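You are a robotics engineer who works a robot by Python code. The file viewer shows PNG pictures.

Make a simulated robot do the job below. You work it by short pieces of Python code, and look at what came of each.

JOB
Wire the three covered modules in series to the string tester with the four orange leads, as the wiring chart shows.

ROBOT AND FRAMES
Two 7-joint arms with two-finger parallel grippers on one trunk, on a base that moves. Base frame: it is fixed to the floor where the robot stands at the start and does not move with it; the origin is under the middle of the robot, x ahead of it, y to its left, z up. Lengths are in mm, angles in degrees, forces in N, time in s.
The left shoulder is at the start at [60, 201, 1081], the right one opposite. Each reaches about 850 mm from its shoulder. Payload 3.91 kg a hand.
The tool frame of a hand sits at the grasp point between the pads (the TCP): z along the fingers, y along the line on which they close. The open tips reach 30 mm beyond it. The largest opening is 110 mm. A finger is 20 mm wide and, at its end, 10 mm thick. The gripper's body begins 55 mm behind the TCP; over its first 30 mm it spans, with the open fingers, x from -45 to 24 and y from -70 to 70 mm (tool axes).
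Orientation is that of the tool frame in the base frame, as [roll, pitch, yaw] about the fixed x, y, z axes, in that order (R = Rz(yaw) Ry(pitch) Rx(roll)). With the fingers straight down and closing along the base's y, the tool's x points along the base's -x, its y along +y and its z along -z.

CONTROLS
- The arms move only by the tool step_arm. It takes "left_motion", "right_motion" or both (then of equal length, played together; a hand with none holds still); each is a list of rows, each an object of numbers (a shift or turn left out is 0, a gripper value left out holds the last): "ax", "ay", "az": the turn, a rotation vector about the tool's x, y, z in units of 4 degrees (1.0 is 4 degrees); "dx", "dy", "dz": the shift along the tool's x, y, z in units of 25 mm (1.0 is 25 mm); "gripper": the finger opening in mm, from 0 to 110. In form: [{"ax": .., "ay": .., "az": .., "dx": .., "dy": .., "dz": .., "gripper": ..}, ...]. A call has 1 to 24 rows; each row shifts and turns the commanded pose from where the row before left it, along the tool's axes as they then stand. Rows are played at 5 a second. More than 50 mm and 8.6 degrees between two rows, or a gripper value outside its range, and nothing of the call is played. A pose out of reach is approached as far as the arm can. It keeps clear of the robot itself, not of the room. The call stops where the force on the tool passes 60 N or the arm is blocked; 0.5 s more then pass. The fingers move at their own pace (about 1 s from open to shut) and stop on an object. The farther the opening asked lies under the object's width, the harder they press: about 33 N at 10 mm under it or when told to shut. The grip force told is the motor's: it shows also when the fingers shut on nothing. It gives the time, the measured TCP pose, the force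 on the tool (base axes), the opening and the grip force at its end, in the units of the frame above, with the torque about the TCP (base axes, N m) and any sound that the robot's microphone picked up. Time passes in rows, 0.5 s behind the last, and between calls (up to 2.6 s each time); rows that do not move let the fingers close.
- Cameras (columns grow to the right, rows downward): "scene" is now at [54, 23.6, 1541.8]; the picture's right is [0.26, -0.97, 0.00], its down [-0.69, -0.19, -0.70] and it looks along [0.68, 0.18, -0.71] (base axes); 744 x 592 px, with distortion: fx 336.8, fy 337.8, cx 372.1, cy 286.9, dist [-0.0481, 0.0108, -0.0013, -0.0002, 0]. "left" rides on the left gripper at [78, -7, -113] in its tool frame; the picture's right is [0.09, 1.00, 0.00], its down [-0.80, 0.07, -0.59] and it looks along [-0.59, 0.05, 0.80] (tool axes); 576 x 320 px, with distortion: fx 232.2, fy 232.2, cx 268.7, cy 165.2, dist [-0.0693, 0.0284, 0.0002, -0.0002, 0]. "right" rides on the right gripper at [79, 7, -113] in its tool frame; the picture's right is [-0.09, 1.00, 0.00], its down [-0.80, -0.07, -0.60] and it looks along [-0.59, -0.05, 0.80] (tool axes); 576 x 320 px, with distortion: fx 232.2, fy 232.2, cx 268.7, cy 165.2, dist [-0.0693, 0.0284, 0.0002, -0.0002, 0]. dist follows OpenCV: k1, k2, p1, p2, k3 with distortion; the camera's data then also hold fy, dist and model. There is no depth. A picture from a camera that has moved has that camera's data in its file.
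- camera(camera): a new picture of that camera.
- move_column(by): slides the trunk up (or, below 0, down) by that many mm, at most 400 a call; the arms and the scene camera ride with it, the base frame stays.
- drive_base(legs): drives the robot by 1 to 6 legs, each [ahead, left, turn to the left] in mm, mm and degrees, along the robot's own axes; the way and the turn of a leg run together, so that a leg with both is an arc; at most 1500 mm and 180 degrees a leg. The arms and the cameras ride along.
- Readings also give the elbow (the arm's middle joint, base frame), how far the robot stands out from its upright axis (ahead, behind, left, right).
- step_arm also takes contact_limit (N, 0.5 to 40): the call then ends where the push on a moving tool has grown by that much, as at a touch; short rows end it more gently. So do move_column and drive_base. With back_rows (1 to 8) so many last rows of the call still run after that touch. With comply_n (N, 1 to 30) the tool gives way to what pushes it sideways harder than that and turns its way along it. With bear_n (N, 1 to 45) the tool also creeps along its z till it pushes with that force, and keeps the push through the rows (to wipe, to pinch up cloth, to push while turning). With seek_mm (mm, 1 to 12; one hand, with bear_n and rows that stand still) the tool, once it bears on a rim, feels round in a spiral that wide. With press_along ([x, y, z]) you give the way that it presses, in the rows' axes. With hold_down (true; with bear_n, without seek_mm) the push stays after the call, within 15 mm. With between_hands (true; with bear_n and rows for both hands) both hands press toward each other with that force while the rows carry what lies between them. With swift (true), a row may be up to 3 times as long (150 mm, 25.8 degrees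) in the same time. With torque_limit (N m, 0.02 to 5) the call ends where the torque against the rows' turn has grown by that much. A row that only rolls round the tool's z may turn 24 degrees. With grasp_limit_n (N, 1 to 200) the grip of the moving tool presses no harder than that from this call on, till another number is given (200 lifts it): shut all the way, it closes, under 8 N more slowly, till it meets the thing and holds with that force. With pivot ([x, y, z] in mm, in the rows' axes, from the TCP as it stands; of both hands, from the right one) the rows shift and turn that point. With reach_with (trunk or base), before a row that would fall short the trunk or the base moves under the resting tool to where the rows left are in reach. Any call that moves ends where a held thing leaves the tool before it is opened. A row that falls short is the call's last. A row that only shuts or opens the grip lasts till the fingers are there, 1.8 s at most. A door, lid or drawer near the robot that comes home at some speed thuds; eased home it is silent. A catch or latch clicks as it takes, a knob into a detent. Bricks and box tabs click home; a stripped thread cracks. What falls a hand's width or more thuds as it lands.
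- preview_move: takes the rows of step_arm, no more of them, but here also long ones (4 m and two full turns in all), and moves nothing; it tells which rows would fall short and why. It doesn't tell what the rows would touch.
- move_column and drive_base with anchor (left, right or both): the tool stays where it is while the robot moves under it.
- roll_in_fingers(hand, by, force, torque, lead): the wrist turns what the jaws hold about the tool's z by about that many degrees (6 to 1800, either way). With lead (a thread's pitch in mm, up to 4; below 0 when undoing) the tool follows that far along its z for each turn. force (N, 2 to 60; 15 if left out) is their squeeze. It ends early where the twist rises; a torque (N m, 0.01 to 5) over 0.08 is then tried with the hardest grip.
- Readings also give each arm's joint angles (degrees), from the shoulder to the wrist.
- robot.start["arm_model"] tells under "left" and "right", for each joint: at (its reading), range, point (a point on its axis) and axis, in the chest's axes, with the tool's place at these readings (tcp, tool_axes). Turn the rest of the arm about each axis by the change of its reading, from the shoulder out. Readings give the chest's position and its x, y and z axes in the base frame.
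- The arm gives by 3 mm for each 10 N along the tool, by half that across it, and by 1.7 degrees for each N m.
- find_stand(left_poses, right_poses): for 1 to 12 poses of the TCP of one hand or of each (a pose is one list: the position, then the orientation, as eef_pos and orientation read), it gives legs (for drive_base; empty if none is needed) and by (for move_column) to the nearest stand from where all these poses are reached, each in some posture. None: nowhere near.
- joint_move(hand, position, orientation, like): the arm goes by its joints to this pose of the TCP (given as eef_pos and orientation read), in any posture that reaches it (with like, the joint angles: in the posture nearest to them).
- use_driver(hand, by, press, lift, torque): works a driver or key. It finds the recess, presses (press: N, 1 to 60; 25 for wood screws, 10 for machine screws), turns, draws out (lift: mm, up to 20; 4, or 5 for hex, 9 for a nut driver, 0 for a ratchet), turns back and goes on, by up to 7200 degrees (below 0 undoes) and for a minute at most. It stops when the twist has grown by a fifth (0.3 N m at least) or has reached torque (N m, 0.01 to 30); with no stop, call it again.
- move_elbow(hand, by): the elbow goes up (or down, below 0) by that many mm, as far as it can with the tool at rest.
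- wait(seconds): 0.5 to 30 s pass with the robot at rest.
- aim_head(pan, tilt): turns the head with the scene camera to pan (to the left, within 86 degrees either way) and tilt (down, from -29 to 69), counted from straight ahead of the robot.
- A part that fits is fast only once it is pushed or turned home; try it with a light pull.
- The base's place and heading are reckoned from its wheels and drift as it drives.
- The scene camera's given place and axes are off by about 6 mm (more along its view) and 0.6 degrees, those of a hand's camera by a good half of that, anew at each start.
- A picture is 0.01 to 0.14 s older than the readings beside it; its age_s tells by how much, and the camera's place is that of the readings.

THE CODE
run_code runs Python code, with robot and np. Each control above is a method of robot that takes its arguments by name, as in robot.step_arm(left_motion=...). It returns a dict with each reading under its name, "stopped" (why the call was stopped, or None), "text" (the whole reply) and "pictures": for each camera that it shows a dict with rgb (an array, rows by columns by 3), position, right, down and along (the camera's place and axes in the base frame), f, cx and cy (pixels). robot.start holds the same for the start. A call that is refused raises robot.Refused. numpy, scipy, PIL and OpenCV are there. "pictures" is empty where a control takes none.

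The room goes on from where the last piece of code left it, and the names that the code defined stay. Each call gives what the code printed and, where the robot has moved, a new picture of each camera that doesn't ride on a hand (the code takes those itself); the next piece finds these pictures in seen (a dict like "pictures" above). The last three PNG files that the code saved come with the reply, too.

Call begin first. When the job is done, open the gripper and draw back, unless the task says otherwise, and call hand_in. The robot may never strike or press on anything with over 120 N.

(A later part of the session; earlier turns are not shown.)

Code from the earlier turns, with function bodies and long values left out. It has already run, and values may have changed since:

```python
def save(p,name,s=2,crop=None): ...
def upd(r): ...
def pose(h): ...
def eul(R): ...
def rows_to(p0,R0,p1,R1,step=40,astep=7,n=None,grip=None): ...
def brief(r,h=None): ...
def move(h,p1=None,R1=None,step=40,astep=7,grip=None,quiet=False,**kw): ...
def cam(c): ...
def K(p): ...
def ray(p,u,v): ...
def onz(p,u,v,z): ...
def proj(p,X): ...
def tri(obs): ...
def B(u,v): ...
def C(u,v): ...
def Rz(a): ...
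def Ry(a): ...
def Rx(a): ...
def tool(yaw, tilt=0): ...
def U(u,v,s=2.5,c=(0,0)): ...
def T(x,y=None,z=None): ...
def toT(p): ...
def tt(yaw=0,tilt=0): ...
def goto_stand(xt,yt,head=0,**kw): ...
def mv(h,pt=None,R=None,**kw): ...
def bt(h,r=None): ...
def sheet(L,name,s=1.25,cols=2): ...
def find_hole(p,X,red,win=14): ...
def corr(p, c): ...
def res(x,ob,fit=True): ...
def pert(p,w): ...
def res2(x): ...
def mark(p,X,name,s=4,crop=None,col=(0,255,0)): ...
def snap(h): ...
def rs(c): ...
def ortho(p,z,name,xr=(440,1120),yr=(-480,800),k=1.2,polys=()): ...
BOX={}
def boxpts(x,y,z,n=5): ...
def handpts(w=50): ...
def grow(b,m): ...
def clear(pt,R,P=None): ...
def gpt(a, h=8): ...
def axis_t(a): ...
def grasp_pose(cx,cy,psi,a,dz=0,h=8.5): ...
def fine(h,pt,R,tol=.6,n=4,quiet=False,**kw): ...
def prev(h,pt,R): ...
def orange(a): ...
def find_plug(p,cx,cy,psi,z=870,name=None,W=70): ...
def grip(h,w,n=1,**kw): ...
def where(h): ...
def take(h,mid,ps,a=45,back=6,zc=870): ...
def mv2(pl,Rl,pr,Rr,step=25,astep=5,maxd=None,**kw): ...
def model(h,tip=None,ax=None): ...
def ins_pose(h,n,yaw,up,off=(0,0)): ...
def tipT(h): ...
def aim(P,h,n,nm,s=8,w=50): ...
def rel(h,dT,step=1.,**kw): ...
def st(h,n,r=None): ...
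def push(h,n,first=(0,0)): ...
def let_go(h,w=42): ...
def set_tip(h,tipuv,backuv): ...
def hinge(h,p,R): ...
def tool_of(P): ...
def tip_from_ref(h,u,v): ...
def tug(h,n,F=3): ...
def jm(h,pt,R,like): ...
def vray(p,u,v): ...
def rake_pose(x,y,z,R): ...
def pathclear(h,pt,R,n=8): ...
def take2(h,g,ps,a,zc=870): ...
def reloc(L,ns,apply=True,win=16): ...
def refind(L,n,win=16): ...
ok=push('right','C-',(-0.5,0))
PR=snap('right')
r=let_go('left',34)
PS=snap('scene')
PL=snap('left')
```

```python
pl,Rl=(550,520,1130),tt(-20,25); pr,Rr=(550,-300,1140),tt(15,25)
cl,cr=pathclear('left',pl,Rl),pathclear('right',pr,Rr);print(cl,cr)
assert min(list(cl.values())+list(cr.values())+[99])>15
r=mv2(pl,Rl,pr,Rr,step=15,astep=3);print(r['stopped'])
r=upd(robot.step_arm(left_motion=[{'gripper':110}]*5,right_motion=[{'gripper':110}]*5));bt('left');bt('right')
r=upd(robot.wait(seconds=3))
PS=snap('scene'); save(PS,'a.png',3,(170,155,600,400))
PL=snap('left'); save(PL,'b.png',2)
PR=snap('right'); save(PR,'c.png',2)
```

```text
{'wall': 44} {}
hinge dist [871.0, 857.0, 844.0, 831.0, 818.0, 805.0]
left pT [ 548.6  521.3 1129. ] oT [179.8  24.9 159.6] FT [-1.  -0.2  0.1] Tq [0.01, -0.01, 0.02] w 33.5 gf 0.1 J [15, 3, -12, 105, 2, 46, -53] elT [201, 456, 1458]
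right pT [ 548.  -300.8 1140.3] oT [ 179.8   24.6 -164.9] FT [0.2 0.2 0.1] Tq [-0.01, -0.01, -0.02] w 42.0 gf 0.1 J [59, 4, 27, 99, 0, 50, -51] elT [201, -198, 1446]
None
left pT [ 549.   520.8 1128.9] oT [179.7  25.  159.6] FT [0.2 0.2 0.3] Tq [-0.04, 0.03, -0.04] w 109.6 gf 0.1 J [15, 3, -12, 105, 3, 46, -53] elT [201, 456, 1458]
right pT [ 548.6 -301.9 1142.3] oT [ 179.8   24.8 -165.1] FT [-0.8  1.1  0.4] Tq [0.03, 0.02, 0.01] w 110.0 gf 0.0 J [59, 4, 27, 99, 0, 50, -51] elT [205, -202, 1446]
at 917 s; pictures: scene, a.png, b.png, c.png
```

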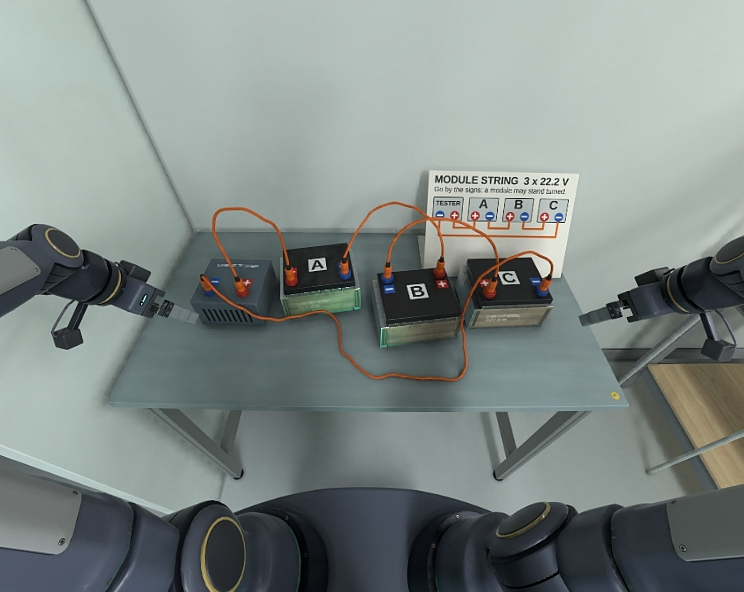

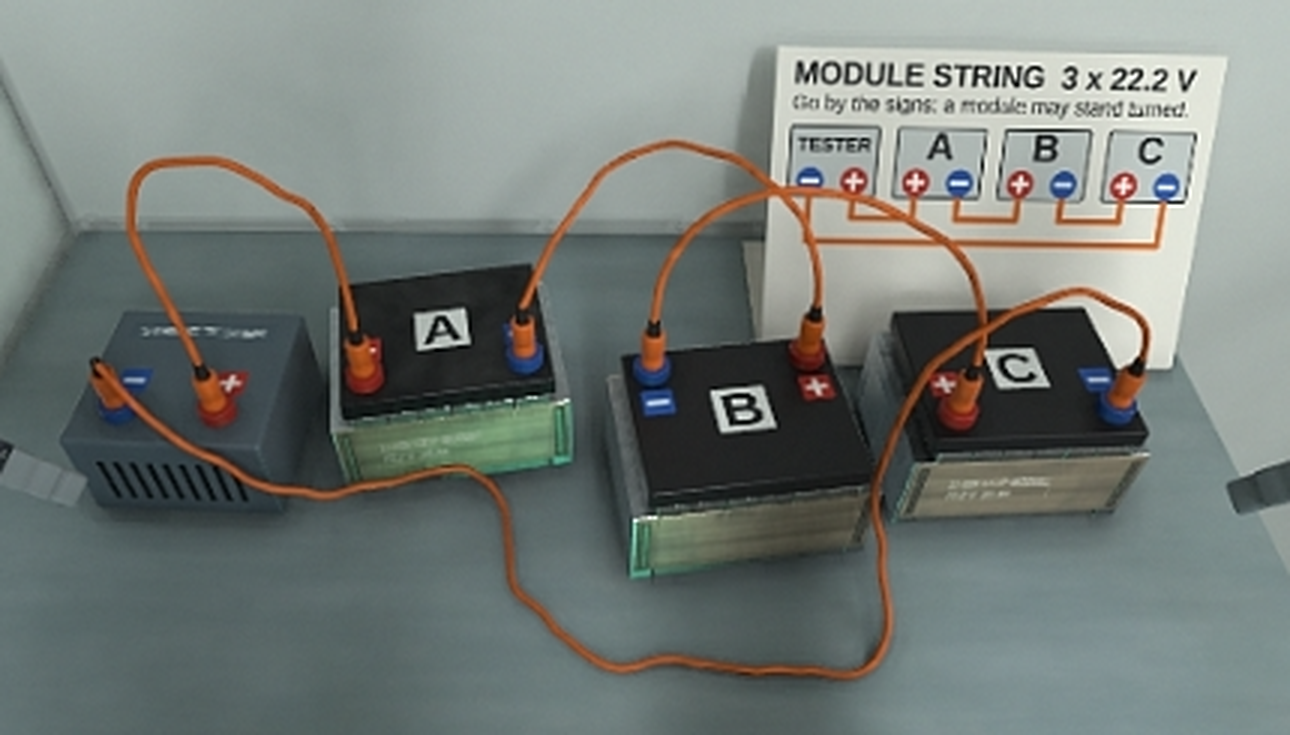

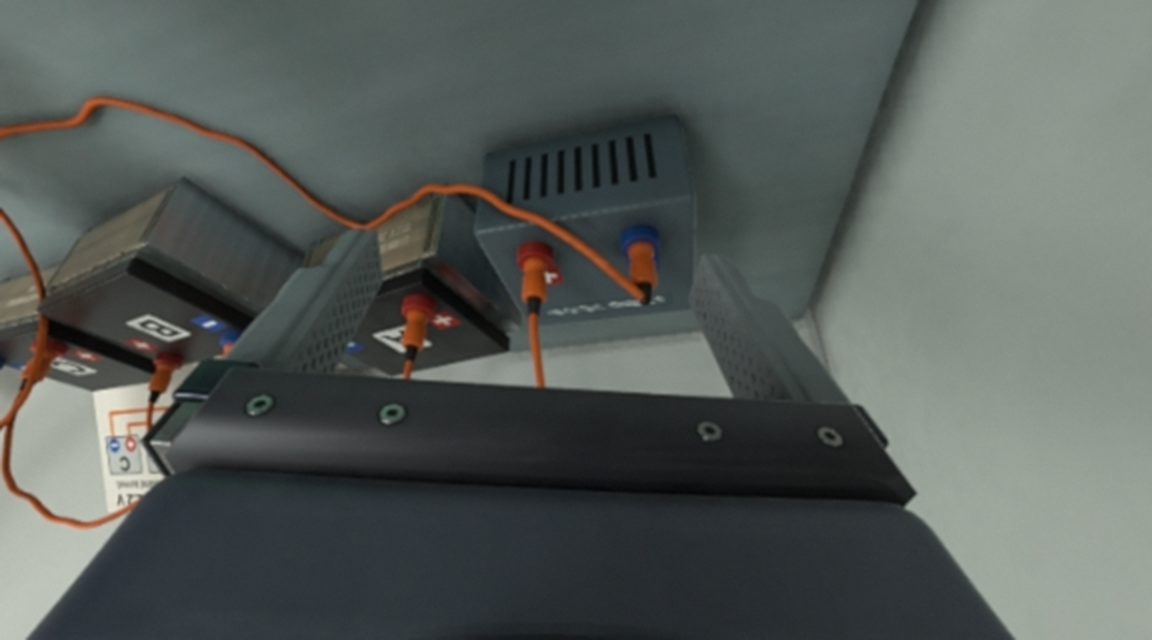

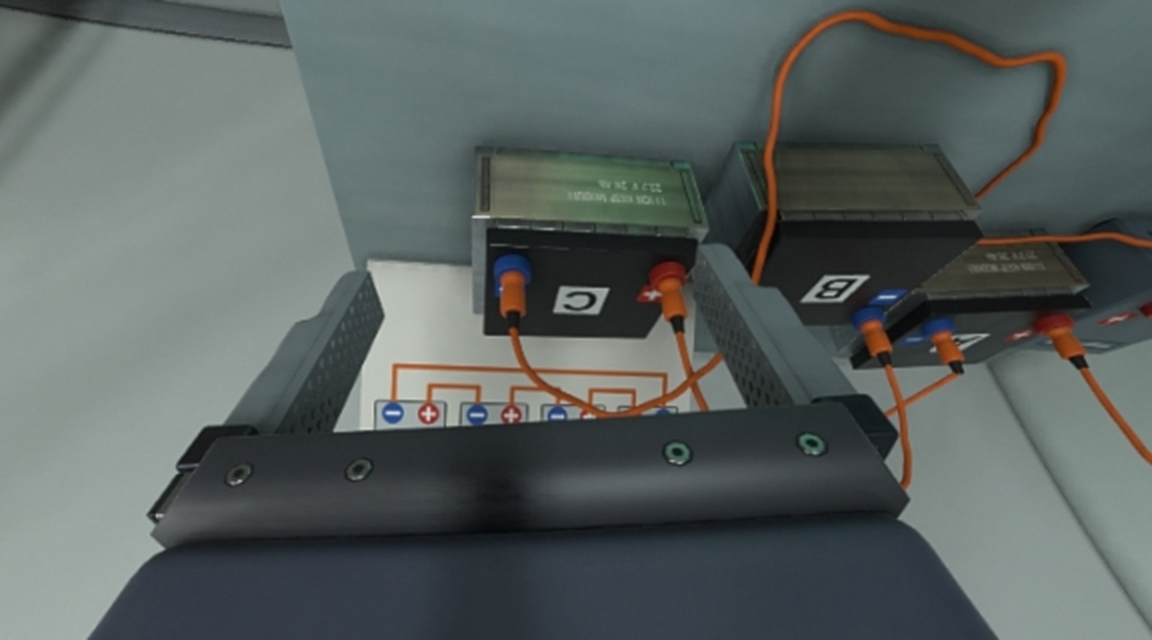

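```python
from PIL import Image
Image.fromarray(robot.start['pictures']['scene']['rgb']).resize((1488,1184),Image.BICUBIC).save('a.png')
try:
    ortho(PS,975,'b.png',polys=BOX.values())
except Exception as e: print(e)
```

```text
at 917 s; pictures: a.png, b.png
```

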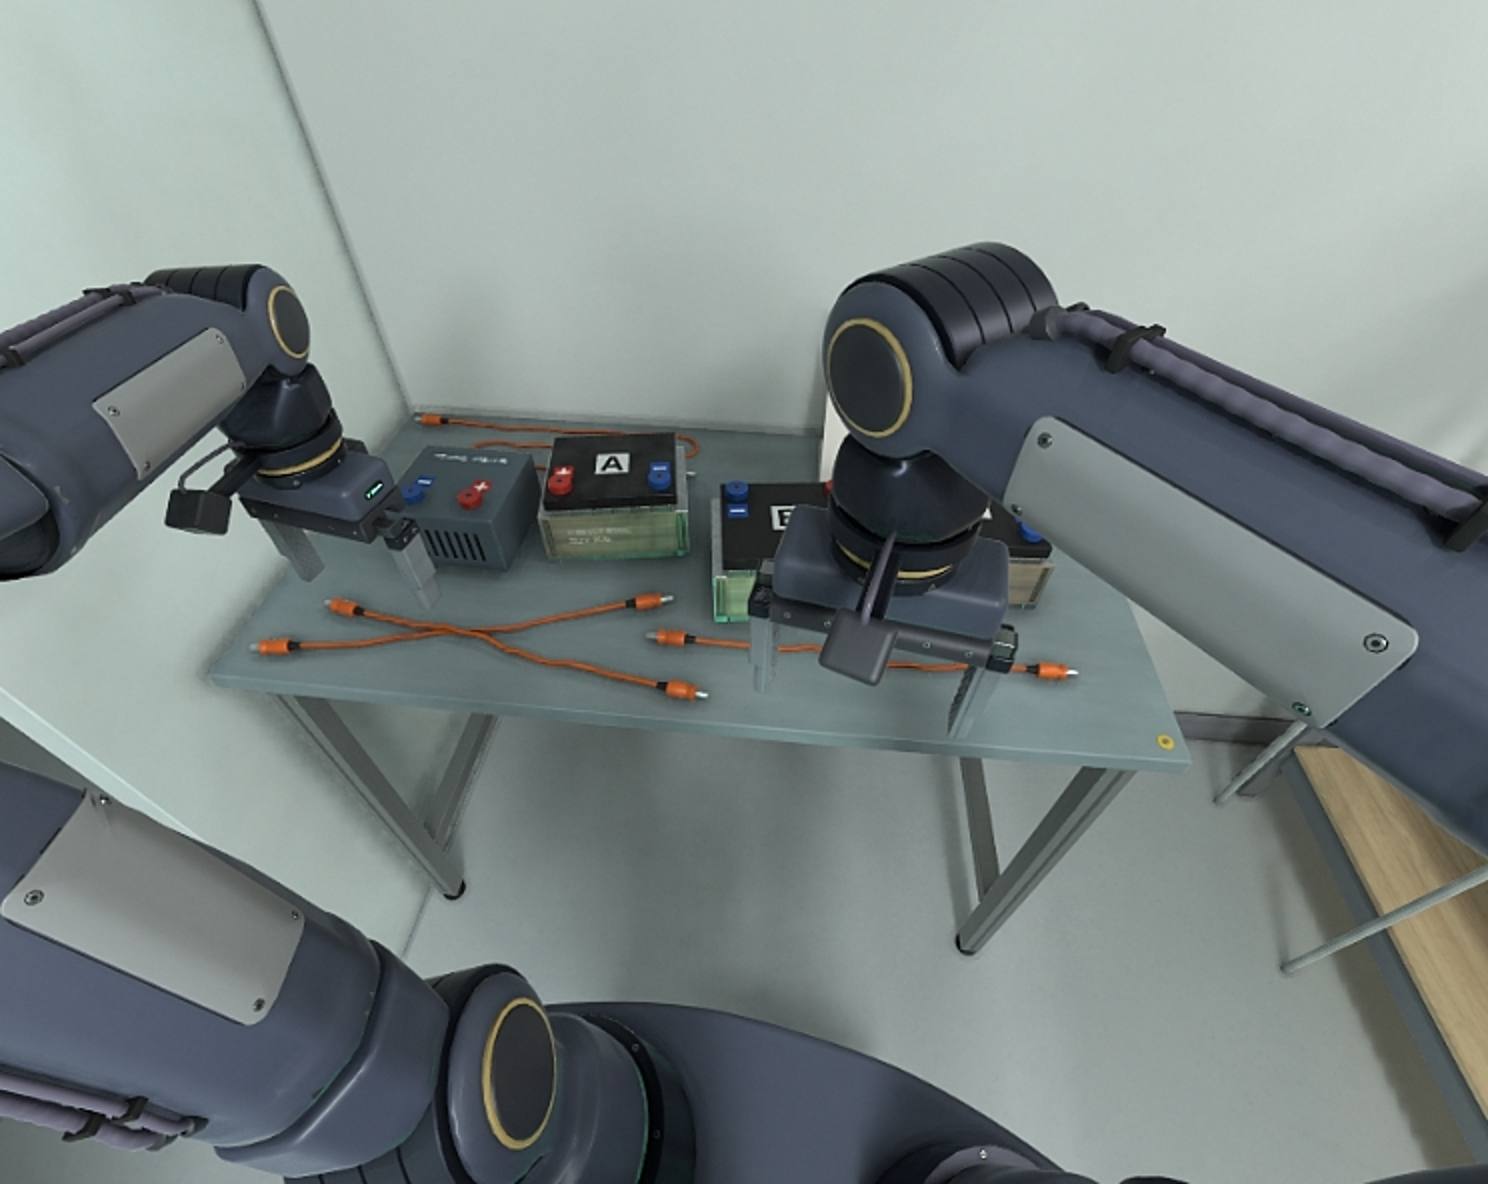

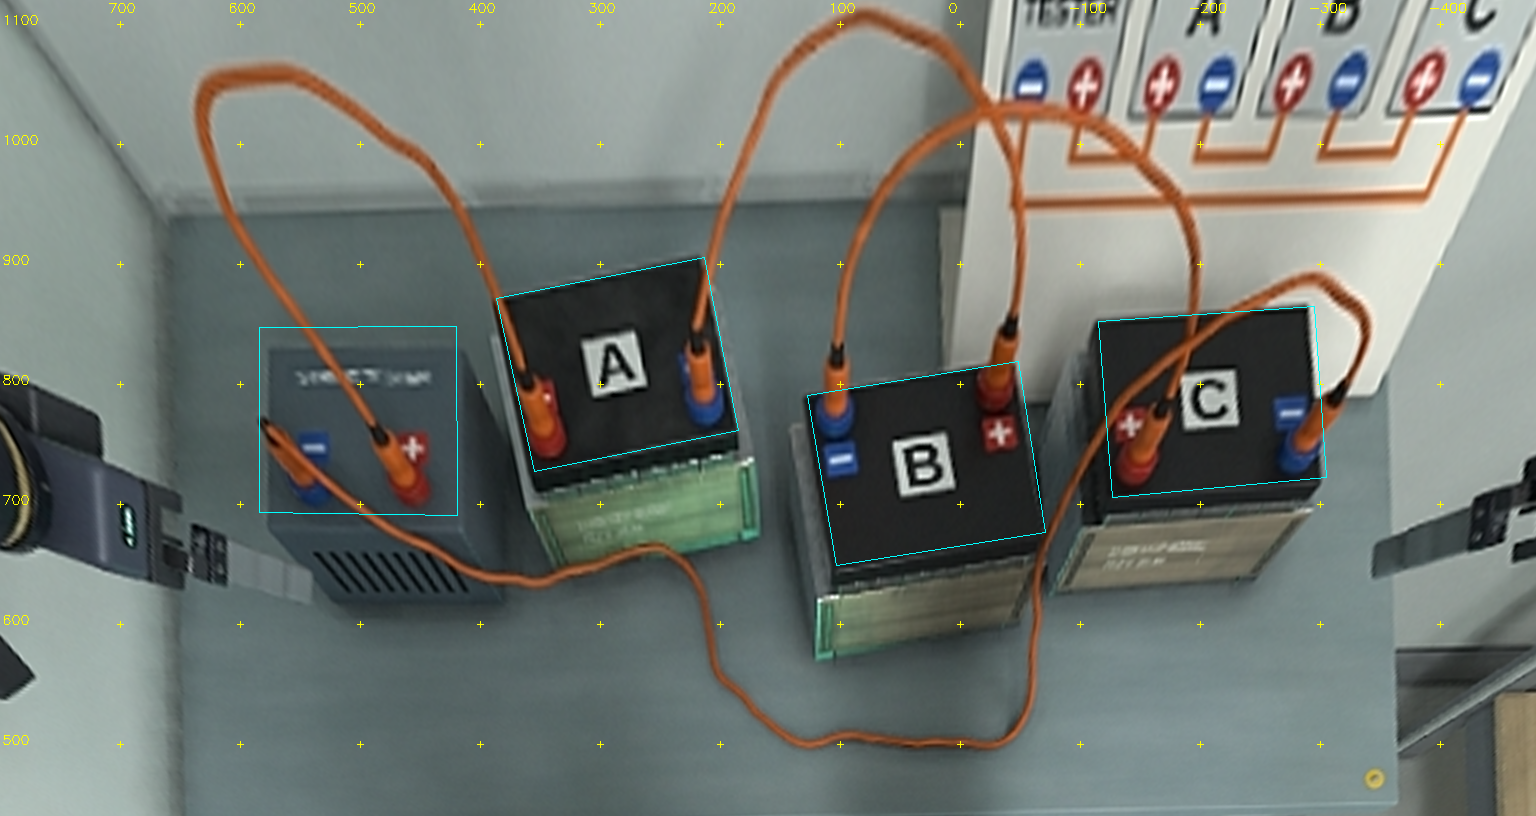

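Request:
hand_in()

```text
Handed in.
```

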